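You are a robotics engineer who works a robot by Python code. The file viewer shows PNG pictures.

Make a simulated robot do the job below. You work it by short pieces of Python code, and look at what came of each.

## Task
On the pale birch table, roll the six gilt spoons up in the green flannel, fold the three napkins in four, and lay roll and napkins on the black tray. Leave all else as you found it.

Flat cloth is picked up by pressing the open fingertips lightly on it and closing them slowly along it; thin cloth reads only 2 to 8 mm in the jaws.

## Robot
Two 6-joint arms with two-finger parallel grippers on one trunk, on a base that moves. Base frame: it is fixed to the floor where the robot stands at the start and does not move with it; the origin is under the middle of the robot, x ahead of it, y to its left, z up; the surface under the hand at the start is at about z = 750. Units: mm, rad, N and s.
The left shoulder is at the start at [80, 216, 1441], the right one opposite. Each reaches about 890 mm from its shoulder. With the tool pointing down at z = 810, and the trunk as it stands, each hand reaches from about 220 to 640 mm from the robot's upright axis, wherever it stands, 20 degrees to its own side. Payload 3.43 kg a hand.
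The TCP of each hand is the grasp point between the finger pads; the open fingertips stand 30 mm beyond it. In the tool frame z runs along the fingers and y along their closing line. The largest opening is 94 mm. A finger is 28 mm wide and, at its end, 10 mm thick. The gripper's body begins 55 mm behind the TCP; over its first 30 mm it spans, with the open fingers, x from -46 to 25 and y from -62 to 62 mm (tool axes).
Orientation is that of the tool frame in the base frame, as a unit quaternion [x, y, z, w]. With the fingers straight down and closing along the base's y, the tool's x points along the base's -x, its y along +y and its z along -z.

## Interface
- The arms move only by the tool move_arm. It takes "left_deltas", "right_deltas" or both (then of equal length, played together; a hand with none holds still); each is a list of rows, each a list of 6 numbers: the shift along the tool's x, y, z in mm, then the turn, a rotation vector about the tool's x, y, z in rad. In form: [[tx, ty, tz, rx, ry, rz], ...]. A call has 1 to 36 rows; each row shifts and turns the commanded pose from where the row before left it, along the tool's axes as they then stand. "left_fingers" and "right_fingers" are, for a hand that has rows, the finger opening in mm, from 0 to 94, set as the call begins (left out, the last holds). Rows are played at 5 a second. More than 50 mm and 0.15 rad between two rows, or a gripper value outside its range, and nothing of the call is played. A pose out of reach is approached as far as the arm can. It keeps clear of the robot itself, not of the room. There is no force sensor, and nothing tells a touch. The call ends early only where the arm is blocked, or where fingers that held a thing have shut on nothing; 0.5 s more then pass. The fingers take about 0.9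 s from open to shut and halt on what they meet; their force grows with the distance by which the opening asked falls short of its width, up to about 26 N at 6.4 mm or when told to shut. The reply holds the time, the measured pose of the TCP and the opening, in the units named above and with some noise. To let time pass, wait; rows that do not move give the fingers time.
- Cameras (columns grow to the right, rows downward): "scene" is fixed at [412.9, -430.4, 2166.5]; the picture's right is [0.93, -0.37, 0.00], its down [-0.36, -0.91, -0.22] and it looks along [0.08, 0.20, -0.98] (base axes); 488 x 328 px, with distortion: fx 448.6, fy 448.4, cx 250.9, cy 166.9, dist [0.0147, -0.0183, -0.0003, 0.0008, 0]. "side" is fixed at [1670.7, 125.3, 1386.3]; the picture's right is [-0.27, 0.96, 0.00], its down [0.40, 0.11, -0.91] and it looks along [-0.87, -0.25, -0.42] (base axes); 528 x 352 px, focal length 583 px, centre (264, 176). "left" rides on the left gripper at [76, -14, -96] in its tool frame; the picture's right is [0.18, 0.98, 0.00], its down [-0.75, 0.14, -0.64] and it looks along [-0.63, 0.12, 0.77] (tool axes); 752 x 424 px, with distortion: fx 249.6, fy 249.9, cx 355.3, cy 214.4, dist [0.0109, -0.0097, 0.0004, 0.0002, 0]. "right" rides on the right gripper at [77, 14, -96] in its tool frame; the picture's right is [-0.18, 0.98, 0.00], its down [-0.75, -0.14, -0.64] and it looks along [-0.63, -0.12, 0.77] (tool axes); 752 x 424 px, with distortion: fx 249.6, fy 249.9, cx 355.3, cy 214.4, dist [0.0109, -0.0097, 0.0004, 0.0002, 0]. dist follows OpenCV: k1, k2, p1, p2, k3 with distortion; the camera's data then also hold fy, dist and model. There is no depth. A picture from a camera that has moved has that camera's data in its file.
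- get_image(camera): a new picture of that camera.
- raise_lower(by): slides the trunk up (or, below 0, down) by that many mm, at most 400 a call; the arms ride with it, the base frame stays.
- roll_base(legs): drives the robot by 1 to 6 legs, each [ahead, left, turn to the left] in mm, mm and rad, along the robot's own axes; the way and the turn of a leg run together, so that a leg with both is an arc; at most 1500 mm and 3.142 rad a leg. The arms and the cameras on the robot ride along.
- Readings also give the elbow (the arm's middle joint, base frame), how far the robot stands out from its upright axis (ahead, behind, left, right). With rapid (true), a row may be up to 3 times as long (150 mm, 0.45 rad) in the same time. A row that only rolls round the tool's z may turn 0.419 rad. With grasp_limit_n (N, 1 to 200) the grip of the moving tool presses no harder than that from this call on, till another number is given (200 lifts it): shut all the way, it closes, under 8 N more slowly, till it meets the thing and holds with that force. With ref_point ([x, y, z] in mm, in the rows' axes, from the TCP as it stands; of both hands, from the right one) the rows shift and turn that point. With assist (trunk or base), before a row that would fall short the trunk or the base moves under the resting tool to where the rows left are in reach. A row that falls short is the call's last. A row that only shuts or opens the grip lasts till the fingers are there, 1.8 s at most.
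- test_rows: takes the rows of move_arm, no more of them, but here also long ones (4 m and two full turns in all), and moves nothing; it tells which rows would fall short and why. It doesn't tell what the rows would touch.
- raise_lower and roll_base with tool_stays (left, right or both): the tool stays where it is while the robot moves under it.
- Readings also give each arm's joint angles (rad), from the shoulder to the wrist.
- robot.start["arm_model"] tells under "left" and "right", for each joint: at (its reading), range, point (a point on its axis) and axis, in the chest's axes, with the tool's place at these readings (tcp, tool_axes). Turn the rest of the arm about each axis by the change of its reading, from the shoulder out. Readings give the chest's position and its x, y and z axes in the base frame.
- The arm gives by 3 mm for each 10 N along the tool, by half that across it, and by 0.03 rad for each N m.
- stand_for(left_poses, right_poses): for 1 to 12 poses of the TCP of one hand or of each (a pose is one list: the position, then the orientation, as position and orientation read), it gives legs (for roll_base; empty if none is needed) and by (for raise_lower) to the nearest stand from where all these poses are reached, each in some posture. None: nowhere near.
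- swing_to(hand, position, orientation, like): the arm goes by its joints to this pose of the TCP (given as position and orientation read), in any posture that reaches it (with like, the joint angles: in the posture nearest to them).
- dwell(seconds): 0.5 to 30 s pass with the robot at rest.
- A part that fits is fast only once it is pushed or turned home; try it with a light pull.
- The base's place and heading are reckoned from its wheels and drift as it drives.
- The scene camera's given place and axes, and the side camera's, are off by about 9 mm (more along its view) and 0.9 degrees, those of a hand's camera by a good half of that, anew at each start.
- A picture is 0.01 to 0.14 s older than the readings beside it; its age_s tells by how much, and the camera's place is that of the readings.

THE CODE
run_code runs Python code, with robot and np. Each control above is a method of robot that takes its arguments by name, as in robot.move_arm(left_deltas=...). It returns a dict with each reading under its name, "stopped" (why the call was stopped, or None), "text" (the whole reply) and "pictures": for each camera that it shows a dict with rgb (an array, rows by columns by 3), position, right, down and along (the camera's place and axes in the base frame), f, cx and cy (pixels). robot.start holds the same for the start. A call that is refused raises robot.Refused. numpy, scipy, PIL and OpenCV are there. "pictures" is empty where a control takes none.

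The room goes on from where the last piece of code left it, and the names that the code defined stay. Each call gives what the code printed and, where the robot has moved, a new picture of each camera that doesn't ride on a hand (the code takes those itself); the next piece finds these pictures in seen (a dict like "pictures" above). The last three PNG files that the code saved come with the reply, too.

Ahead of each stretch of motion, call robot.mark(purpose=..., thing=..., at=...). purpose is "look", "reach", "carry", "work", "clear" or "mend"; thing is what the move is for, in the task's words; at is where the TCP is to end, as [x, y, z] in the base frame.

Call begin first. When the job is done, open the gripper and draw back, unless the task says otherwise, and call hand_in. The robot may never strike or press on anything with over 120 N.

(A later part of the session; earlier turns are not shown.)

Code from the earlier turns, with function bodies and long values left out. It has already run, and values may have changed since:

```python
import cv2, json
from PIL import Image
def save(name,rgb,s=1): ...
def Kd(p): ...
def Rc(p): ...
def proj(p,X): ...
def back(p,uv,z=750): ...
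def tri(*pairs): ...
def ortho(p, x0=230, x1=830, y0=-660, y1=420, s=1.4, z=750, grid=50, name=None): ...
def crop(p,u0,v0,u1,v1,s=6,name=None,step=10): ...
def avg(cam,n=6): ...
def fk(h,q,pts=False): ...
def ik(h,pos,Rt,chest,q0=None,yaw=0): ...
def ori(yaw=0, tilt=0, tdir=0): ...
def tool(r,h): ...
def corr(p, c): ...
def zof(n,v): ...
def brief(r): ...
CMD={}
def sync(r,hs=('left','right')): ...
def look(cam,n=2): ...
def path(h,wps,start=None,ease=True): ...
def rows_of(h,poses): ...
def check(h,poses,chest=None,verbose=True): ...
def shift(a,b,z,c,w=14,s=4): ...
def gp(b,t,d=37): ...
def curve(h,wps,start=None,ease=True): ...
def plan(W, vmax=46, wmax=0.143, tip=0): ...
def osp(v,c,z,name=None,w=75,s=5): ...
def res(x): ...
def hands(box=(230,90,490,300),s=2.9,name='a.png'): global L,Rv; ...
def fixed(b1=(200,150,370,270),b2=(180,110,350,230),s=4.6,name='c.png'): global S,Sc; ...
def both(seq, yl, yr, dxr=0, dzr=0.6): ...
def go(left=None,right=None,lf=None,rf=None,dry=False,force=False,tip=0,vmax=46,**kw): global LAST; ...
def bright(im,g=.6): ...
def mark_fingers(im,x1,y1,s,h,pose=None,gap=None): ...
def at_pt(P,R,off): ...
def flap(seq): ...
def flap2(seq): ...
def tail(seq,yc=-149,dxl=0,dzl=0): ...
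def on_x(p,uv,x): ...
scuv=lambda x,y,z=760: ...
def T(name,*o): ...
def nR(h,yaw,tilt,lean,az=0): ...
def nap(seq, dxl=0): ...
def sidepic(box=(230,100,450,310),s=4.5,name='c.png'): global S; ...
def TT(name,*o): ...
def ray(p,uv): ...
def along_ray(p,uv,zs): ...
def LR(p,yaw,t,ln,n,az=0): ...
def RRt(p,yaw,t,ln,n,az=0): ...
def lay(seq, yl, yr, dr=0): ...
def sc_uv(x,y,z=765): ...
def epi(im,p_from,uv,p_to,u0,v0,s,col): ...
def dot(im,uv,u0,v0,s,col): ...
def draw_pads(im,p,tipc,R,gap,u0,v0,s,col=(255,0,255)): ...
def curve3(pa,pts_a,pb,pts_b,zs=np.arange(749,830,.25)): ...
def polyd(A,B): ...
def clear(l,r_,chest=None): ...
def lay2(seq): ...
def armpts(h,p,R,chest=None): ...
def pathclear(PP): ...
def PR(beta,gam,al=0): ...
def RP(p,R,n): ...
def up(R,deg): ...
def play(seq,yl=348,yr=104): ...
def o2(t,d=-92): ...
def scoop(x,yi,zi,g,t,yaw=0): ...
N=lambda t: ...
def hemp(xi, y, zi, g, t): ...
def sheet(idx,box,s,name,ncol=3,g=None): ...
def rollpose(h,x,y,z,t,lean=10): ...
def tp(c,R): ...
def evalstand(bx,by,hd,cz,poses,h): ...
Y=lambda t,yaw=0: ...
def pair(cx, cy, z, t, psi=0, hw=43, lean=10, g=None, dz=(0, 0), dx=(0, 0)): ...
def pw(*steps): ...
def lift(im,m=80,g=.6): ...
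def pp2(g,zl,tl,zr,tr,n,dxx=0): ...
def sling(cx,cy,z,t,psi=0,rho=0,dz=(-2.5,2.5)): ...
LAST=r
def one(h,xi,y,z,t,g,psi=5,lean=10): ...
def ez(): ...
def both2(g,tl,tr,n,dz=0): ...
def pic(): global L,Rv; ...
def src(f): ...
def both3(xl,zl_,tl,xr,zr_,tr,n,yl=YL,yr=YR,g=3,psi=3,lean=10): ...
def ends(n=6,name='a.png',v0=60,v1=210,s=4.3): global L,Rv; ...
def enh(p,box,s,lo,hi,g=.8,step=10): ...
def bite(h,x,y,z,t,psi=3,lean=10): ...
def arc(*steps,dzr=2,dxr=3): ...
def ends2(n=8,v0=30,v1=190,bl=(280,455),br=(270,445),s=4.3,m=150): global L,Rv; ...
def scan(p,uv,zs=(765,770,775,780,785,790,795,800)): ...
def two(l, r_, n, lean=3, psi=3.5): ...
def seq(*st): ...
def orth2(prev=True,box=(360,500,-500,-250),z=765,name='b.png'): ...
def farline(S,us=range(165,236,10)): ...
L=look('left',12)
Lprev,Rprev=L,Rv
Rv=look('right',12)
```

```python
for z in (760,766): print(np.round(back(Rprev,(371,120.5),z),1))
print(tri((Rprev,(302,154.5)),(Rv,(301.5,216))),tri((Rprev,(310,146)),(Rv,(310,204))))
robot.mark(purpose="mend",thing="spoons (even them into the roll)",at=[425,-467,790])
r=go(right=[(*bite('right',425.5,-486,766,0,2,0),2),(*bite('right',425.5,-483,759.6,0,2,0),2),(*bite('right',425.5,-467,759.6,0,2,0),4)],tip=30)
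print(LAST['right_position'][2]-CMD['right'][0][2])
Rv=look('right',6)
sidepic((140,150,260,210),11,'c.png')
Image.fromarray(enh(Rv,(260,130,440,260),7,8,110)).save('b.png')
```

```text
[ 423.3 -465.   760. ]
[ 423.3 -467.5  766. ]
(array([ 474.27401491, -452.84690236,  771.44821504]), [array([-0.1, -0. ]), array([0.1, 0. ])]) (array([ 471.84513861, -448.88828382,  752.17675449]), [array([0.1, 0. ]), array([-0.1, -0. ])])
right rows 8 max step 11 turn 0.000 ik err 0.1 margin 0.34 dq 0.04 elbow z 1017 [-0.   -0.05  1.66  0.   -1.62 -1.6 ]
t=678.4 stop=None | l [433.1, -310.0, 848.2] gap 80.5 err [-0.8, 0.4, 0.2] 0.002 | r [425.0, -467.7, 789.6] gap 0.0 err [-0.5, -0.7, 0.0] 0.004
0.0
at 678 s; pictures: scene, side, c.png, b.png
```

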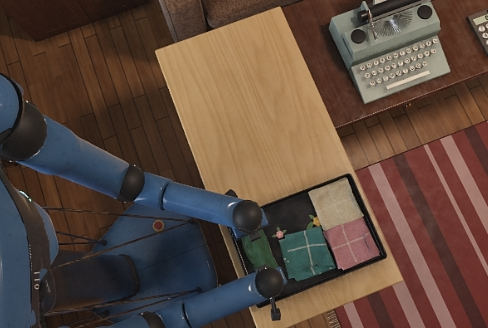

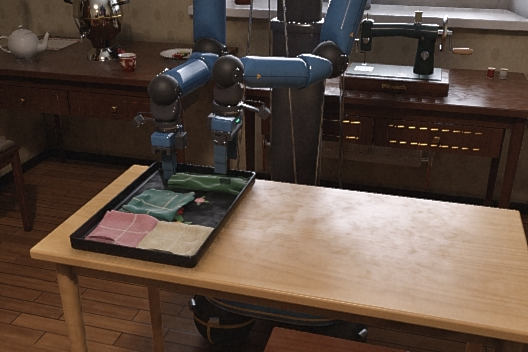

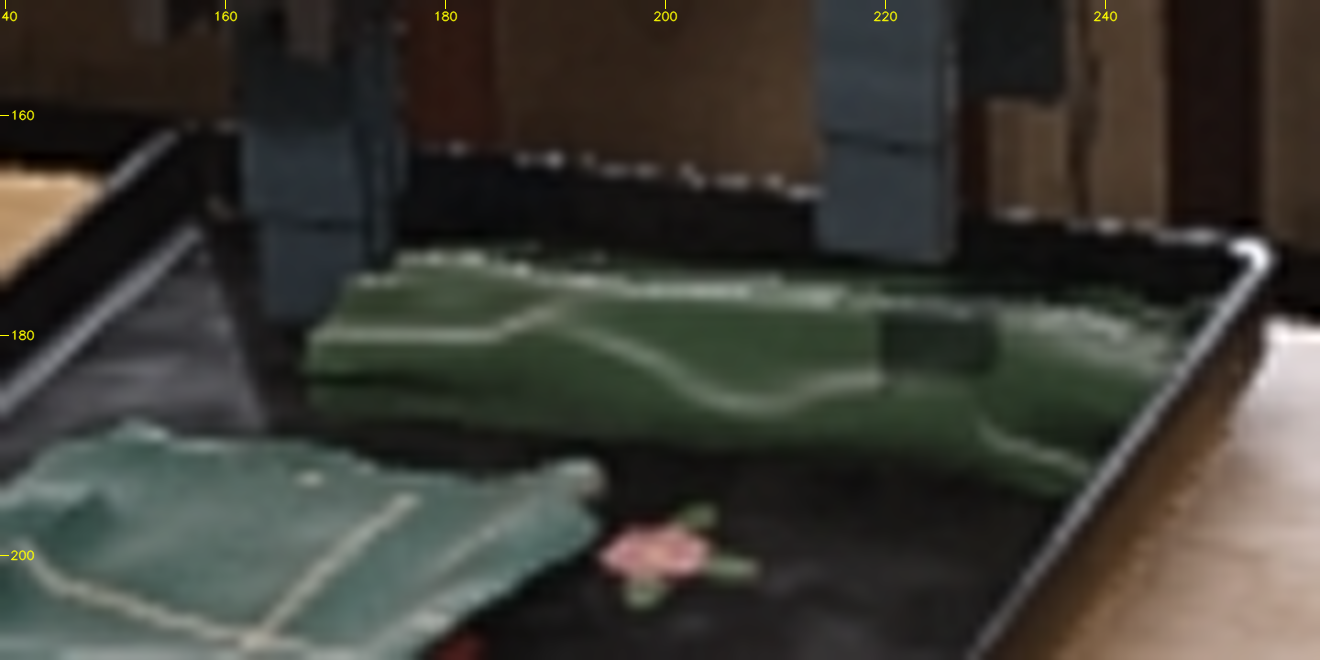

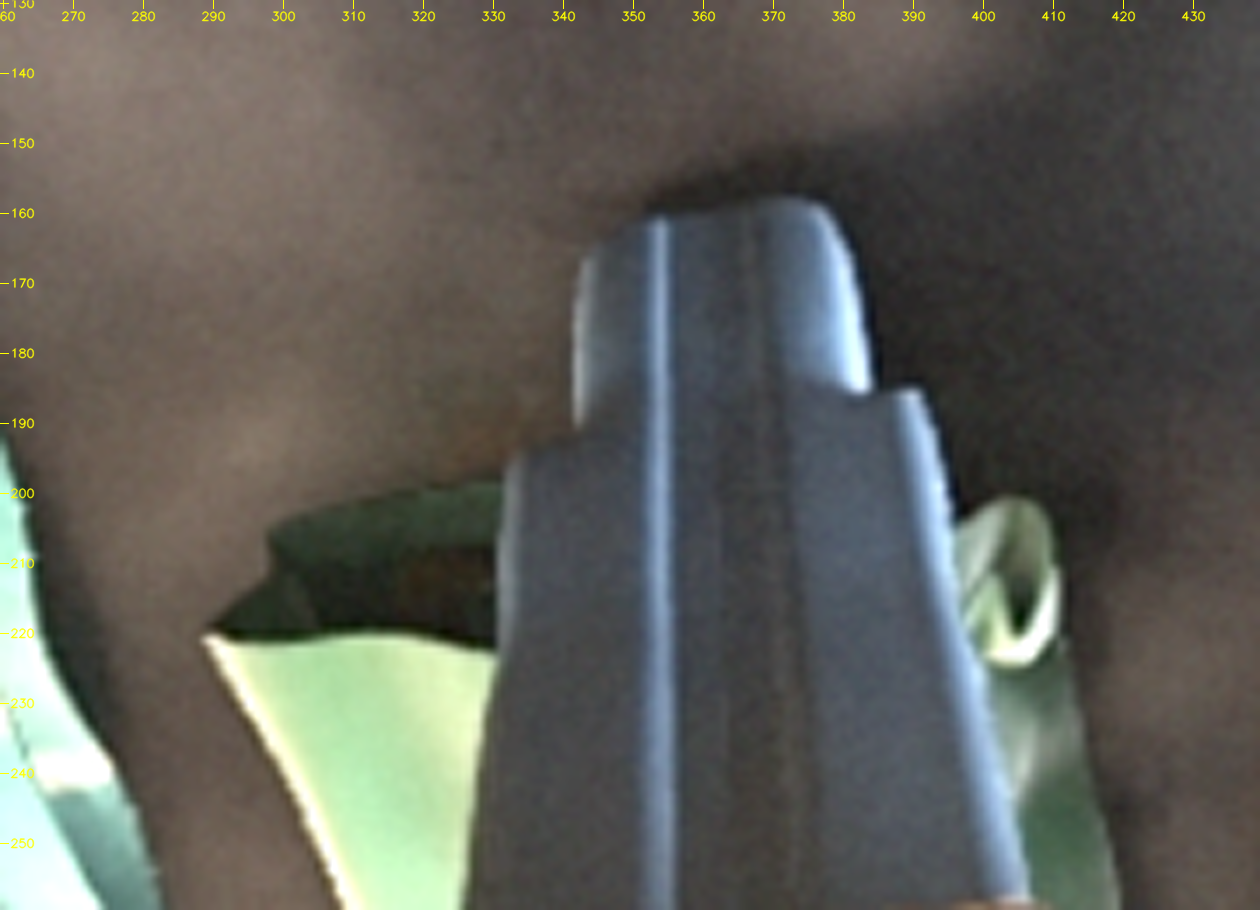

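```python
robot.mark(purpose="clear",thing="flannel roll",at=[428,-498,835])
r=go(right=[(*bite('right',425.5,-476,765,0,2,0),1),(*bite('right',426,-484,788,0,2,2),2)],tip=30)
r=go(right=[(*bite('right',430,-494,802,0,2,8),4)],rf=80,tip=30)
Lprev,Rprev=L,Rv
Rv=look('right',16);L=look('left',8)
Image.fromarray(enh(Rv,(285,150,435,250),10,8,90,.6)).save('b.png')
Image.fromarray(np.hstack([lift(crop(L,250,20,450,280,3.4,step=20),150,.5),lift(crop(Rv,260,100,460,360,3.4,step=20),150,.5)])).save('a.png')
sidepic((140,150,260,210),11,'c.png')
```

```text
t=679.5 stop=None | l [433.1, -310.0, 848.2] gap 80.5 err [-0.8, 0.4, 0.2] 0.002 | r [425.2, -485.1, 818.0] gap 0.0 err [-0.8, -0.1, 0.0] 0.003
t=680.7 stop=None | l [433.0, -310.1, 848.2] gap 80.5 err [-0.9, 0.3, 0.2] 0.002 | r [429.3, -498.2, 831.9] gap 79.5 err [-0.8, -0.0, 0.2] 0.003
at 681 s; pictures: scene, side, b.png, a.png, c.png
```

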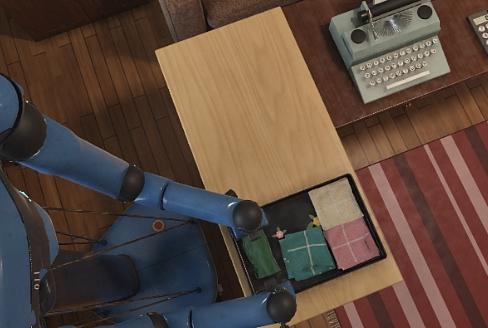

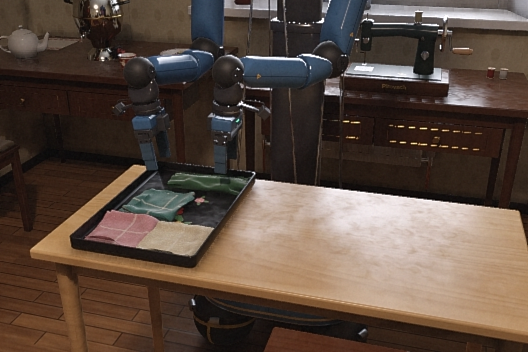

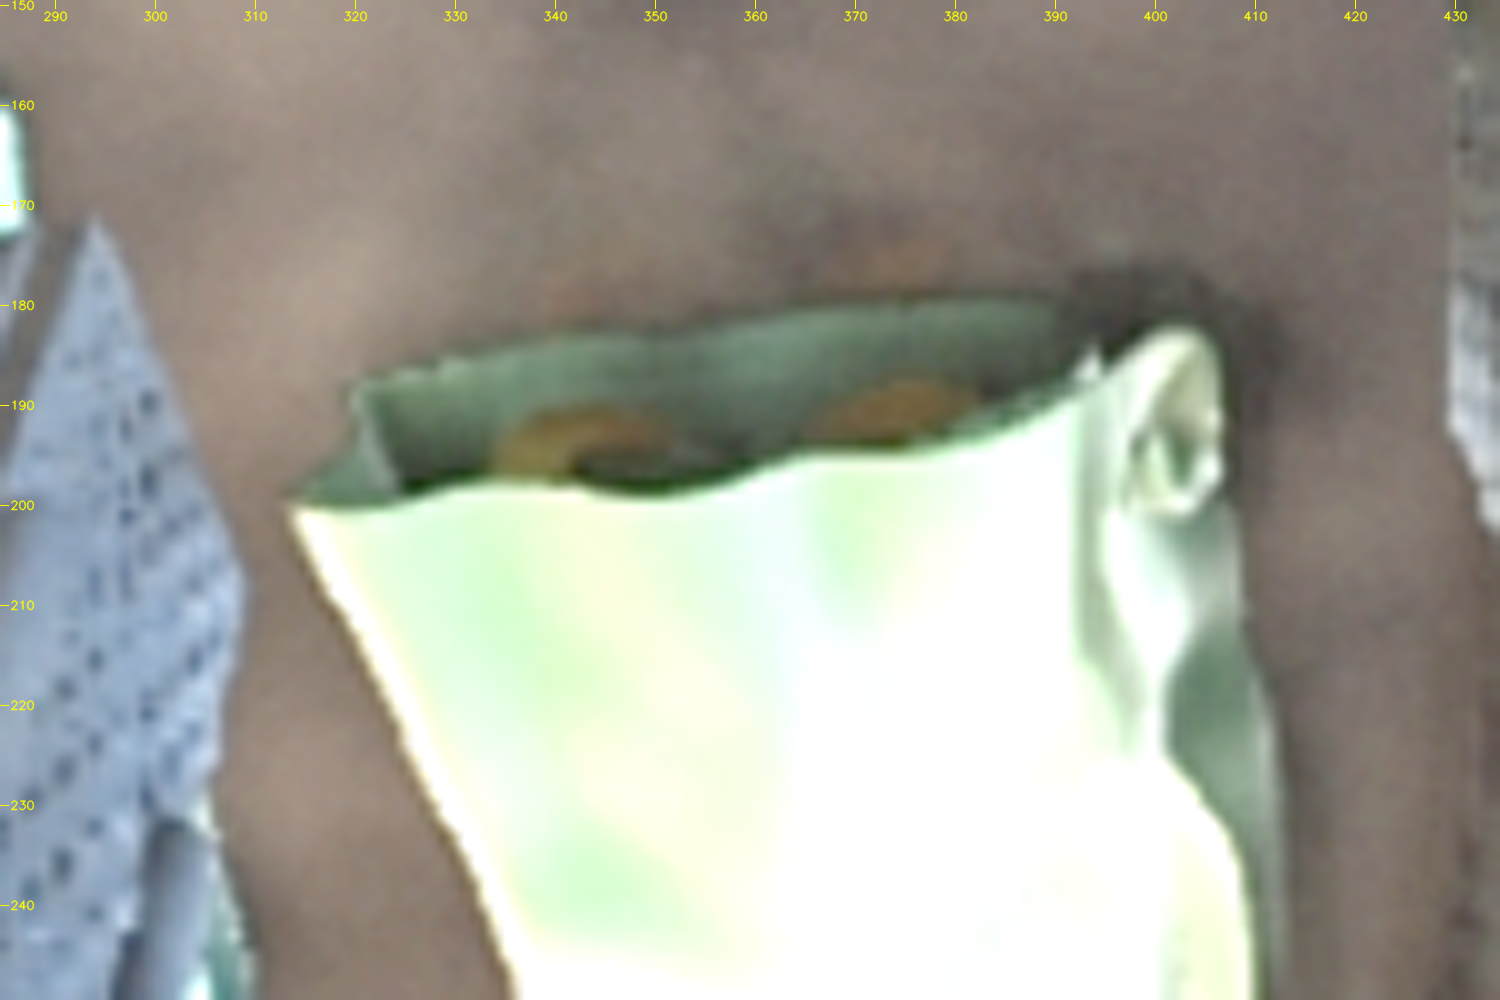

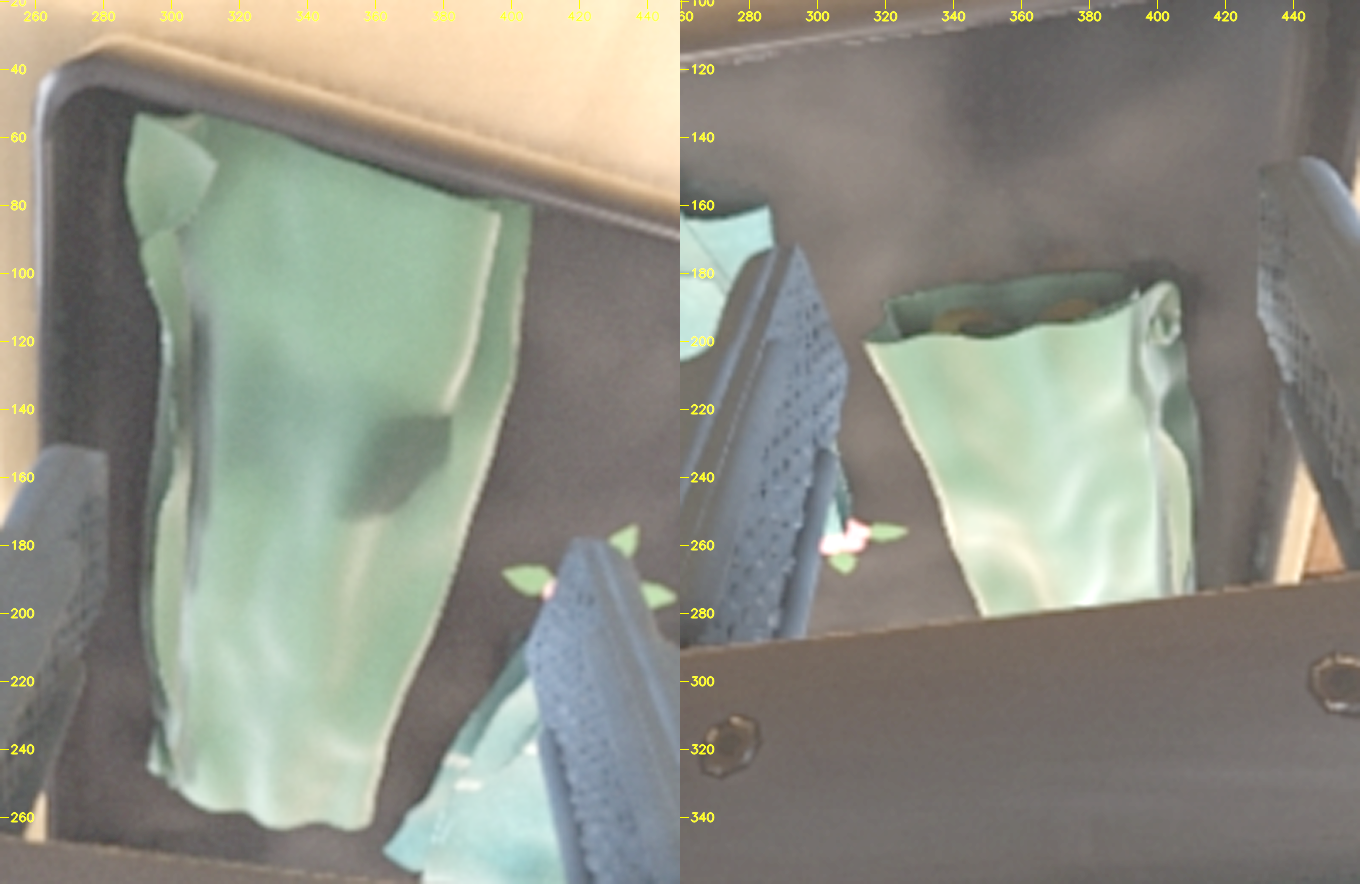

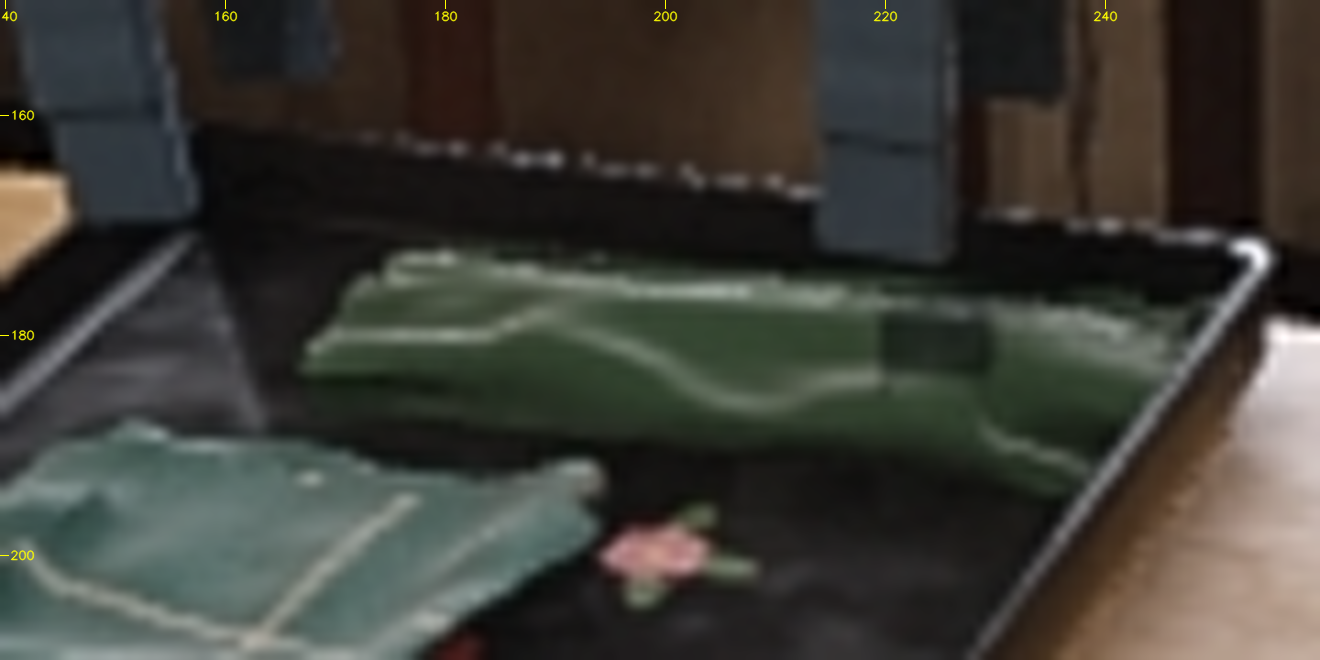

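```python
robot.mark(purpose="clear",thing="roll and napkins on the black tray",at=[335,-215,960])
W=dict(left=[(*bite('left',415,-295,860,4,2,3),2),(*bite('left',345,-215,930,15,2,3),4)],right=[(*bite('right',412,-500,850,4,2,6),2),(*bite('right',345,-530,930,15,2,3),4)],tip=30)
PP=go(**W,dry=True)
```

```text
left rows 6 max step 43 turn 0.064 ik err 0.0 margin 0.10 dq 0.18 elbow z 1017 [-0.71 -0.18  2.32 -0.14 -1.9  -0.9 ]
right rows 6 max step 37 turn 0.066 ik err 0.0 margin 0.12 dq 0.15 elbow z 1017 [ 0.37 -0.32  2.43  0.16 -1.88 -1.91]
6 rows: every row is in reach
at 681 s; pictures: scene, side
```

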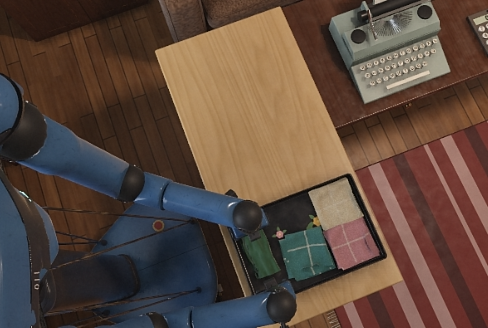

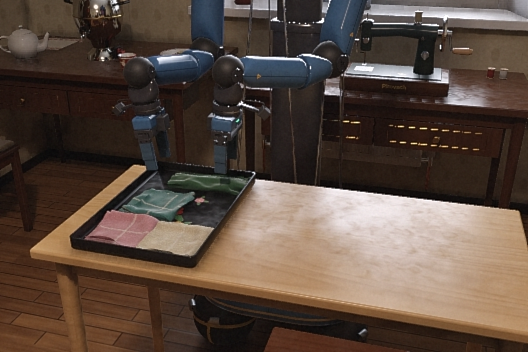

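```python
robot.mark(purpose="clear",thing="roll and napkins on the black tray",at=[360,-180,940])
W=dict(left=[(*bite('left',420,-290,856,4,2,3),2),(*bite('left',368,-180,912,15,2,3),4)],right=[(*bite('right',418,-502,848,4,2,6),2),(*bite('right',375,-550,912,15,2,3),4)],tip=30)
r=go(**W,lf=90,rf=90)
Sc=look('scene',12);S=look('side',12);L=look('left',6);Rv=look('right',6)
Image.fromarray(lift(ortho(Sc,340,820,-560,-220,2.6,768,50),190,.6)).save('a.png')
Image.fromarray(lift(crop(S,60,150,270,275,7,step=20),190,.6)).save('c.png')
Image.fromarray(np.hstack([lift(L['rgb'],200,.6),lift(Rv['rgb'],200,.6)])).save('b.png')
```

```text
left rows 7 max step 39 turn 0.054 ik err 0.0 margin 0.17 dq 0.15 elbow z 1017 [-0.54 -0.21  2.28 -0.1  -1.82 -1.04]
right rows 7 max step 27 turn 0.055 ik err 0.1 margin 0.15 dq 0.11 elbow z 1017 [ 0.4  -0.24  2.31  0.16 -1.85 -1.95]
t=682.5 stop=None | l [359.6, -177.8, 941.8] gap 90.5 err [-0.6, 0.9, 0.9] 0.004 | r [366.8, -551.7, 941.3] gap 89.5 err [-0.5, 0.1, 0.4] 0.004
at 682 s; pictures: scene, side, a.png, c.png, b.png
```

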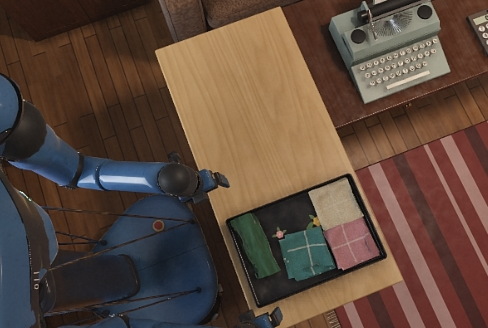

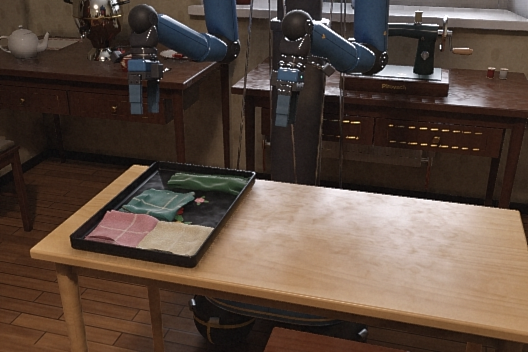

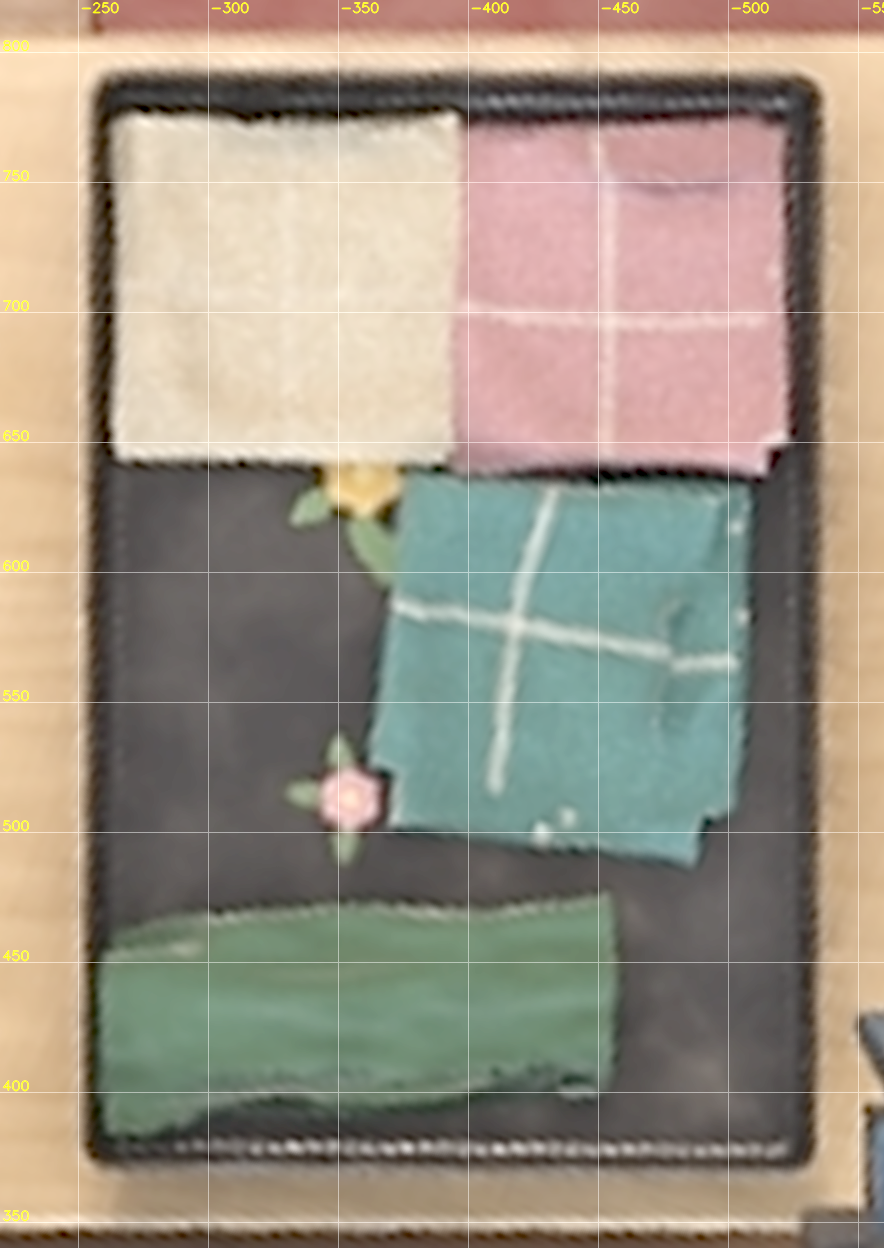

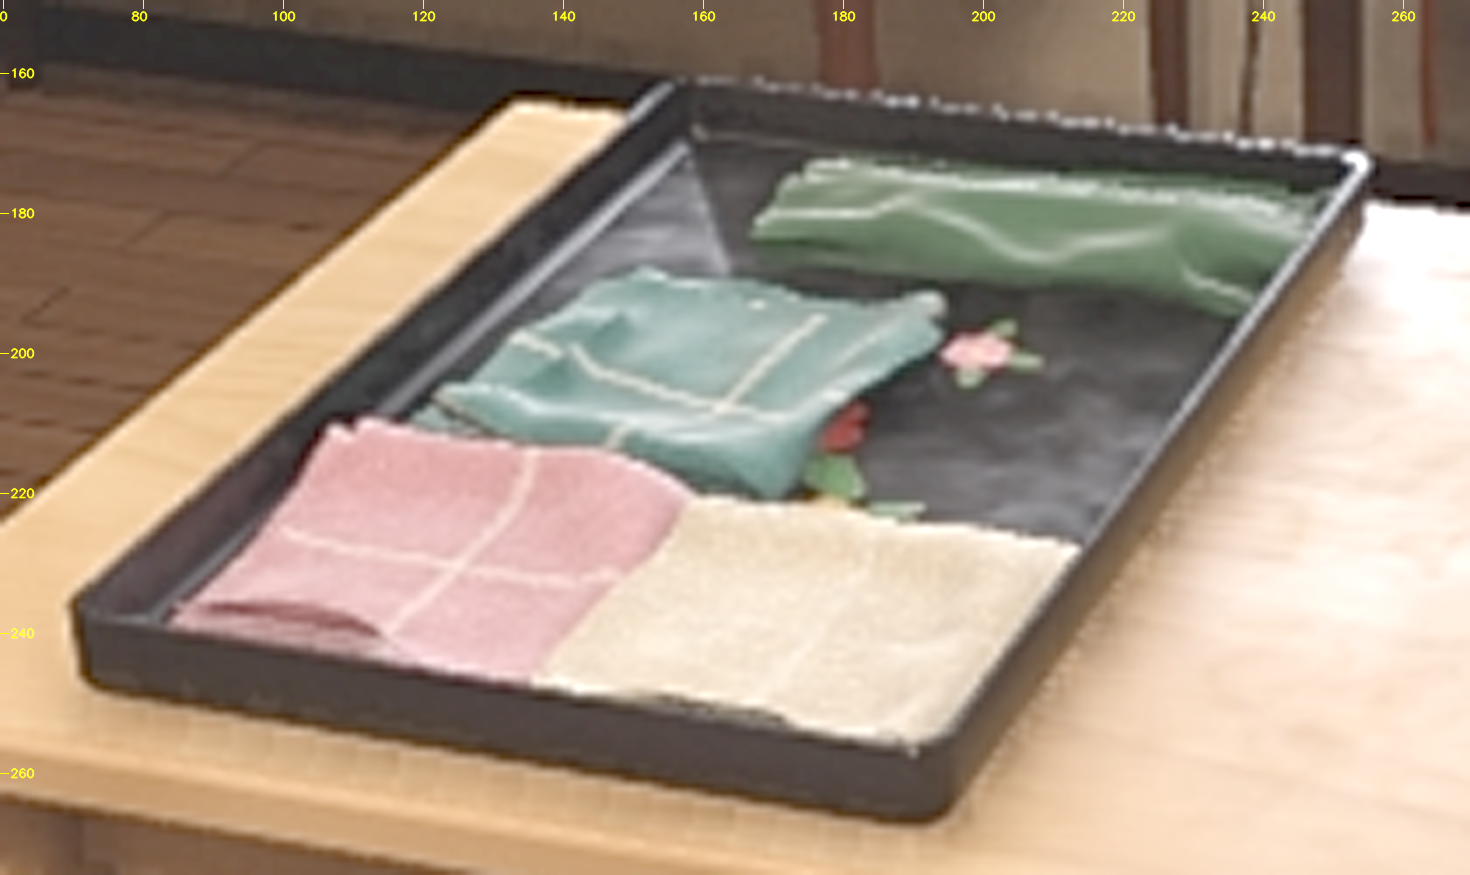

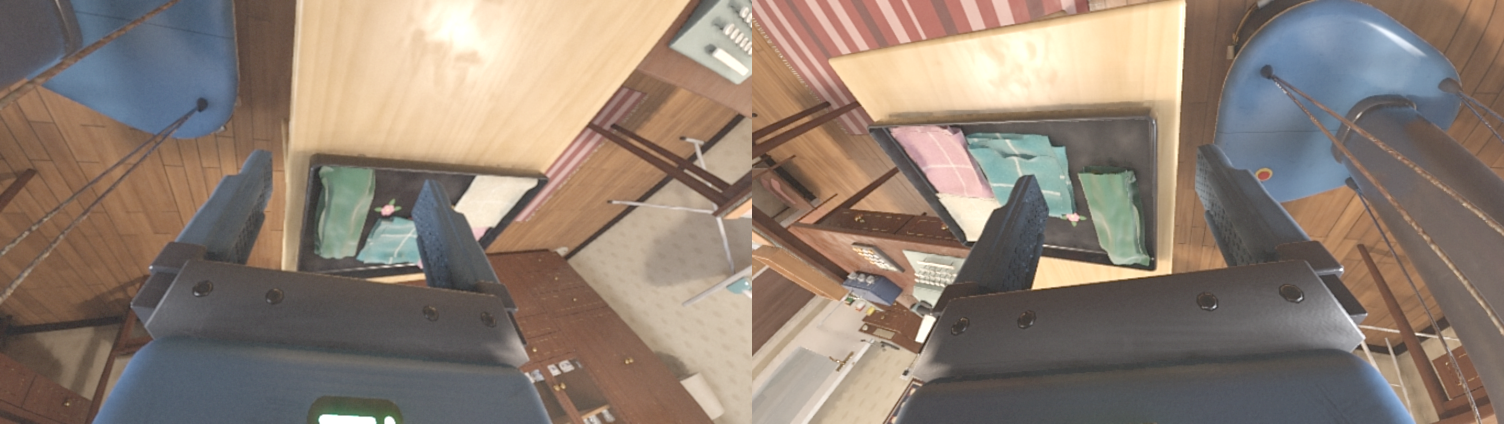

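```python
s0=robot.start['pictures']
up=lambda im,s: cv2.resize(im,None,fx=s,fy=s,interpolation=cv2.INTER_CUBIC)
Image.fromarray(np.hstack([up(lift(s0['scene']['rgb'],220,.7),1.6),up(lift(Sc['rgb'],220,.7),1.6)])).save('a.png')
Image.fromarray(np.hstack([up(lift(s0['side']['rgb'],220,.6),1.5),up(lift(S['rgb'],220,.6),1.5)])).save('b.png')
Image.fromarray(np.hstack([lift(crop(L,300,145,440,275,5.5,step=20),170,.55),lift(crop(Rv,290,145,430,275,5.5,step=20),170,.55)])).save('c.png')
```

```text
at 682 s; pictures: a.png, b.png, c.png
```

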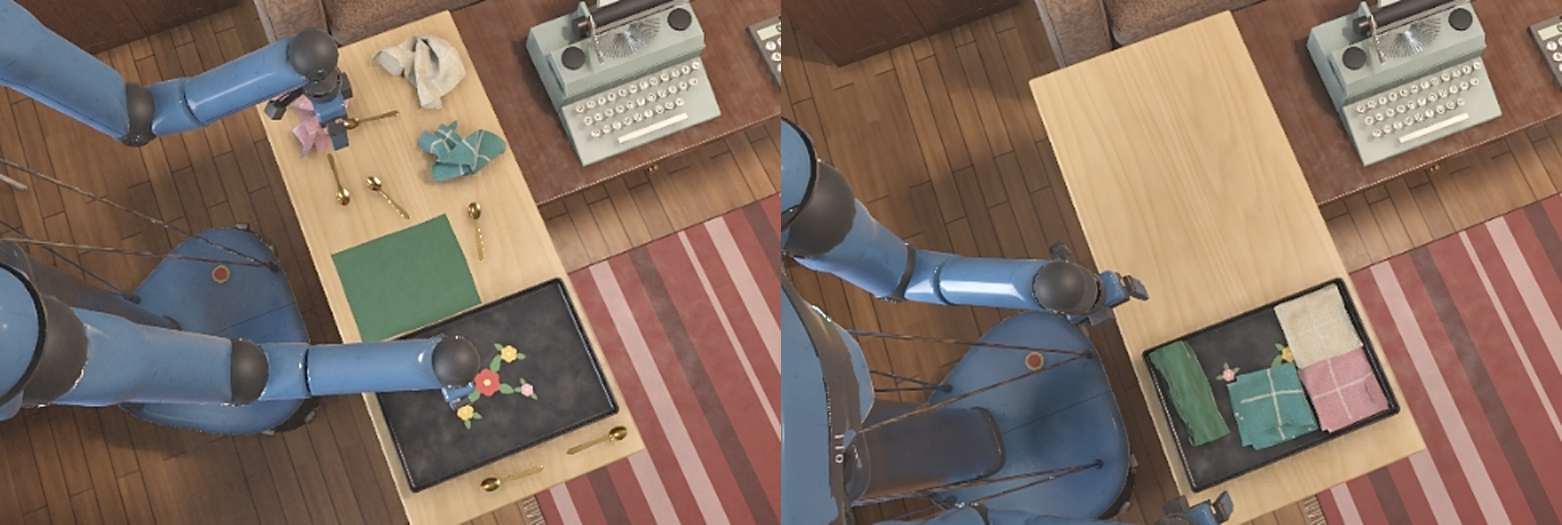

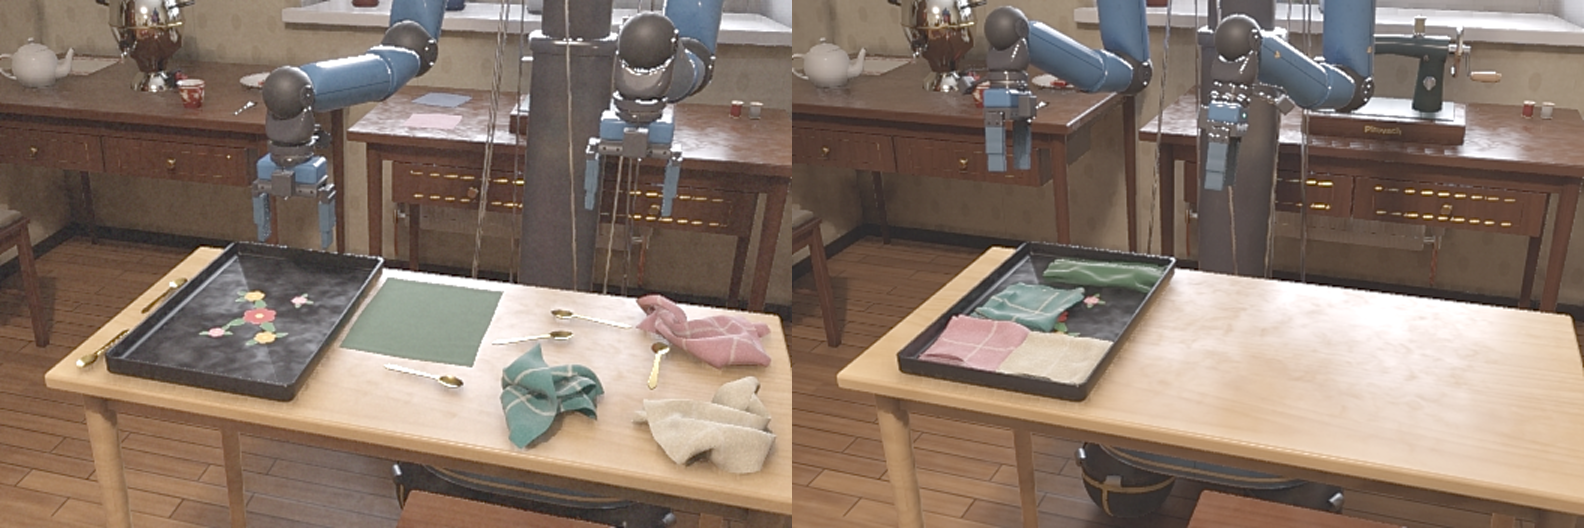

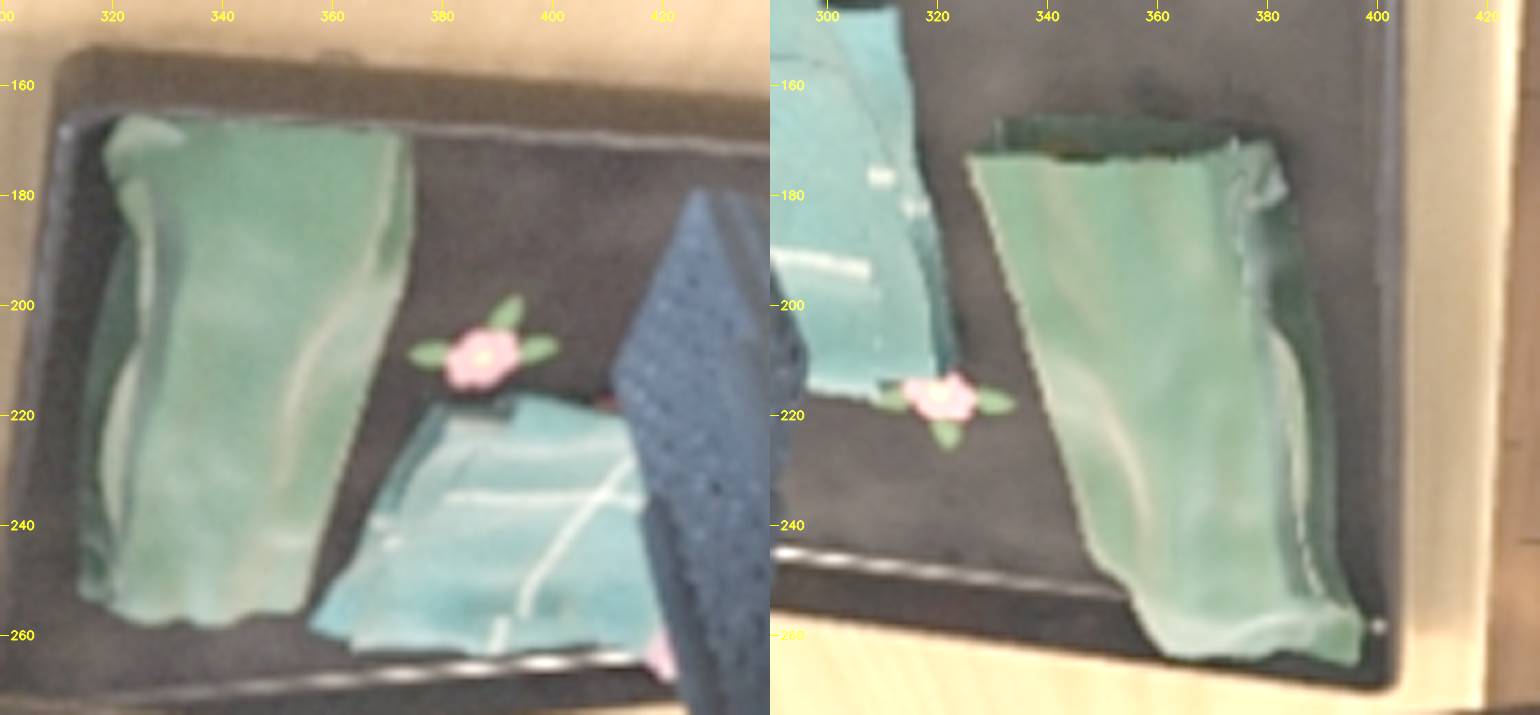

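Request:
hand_in()

```text
Handed in.
```

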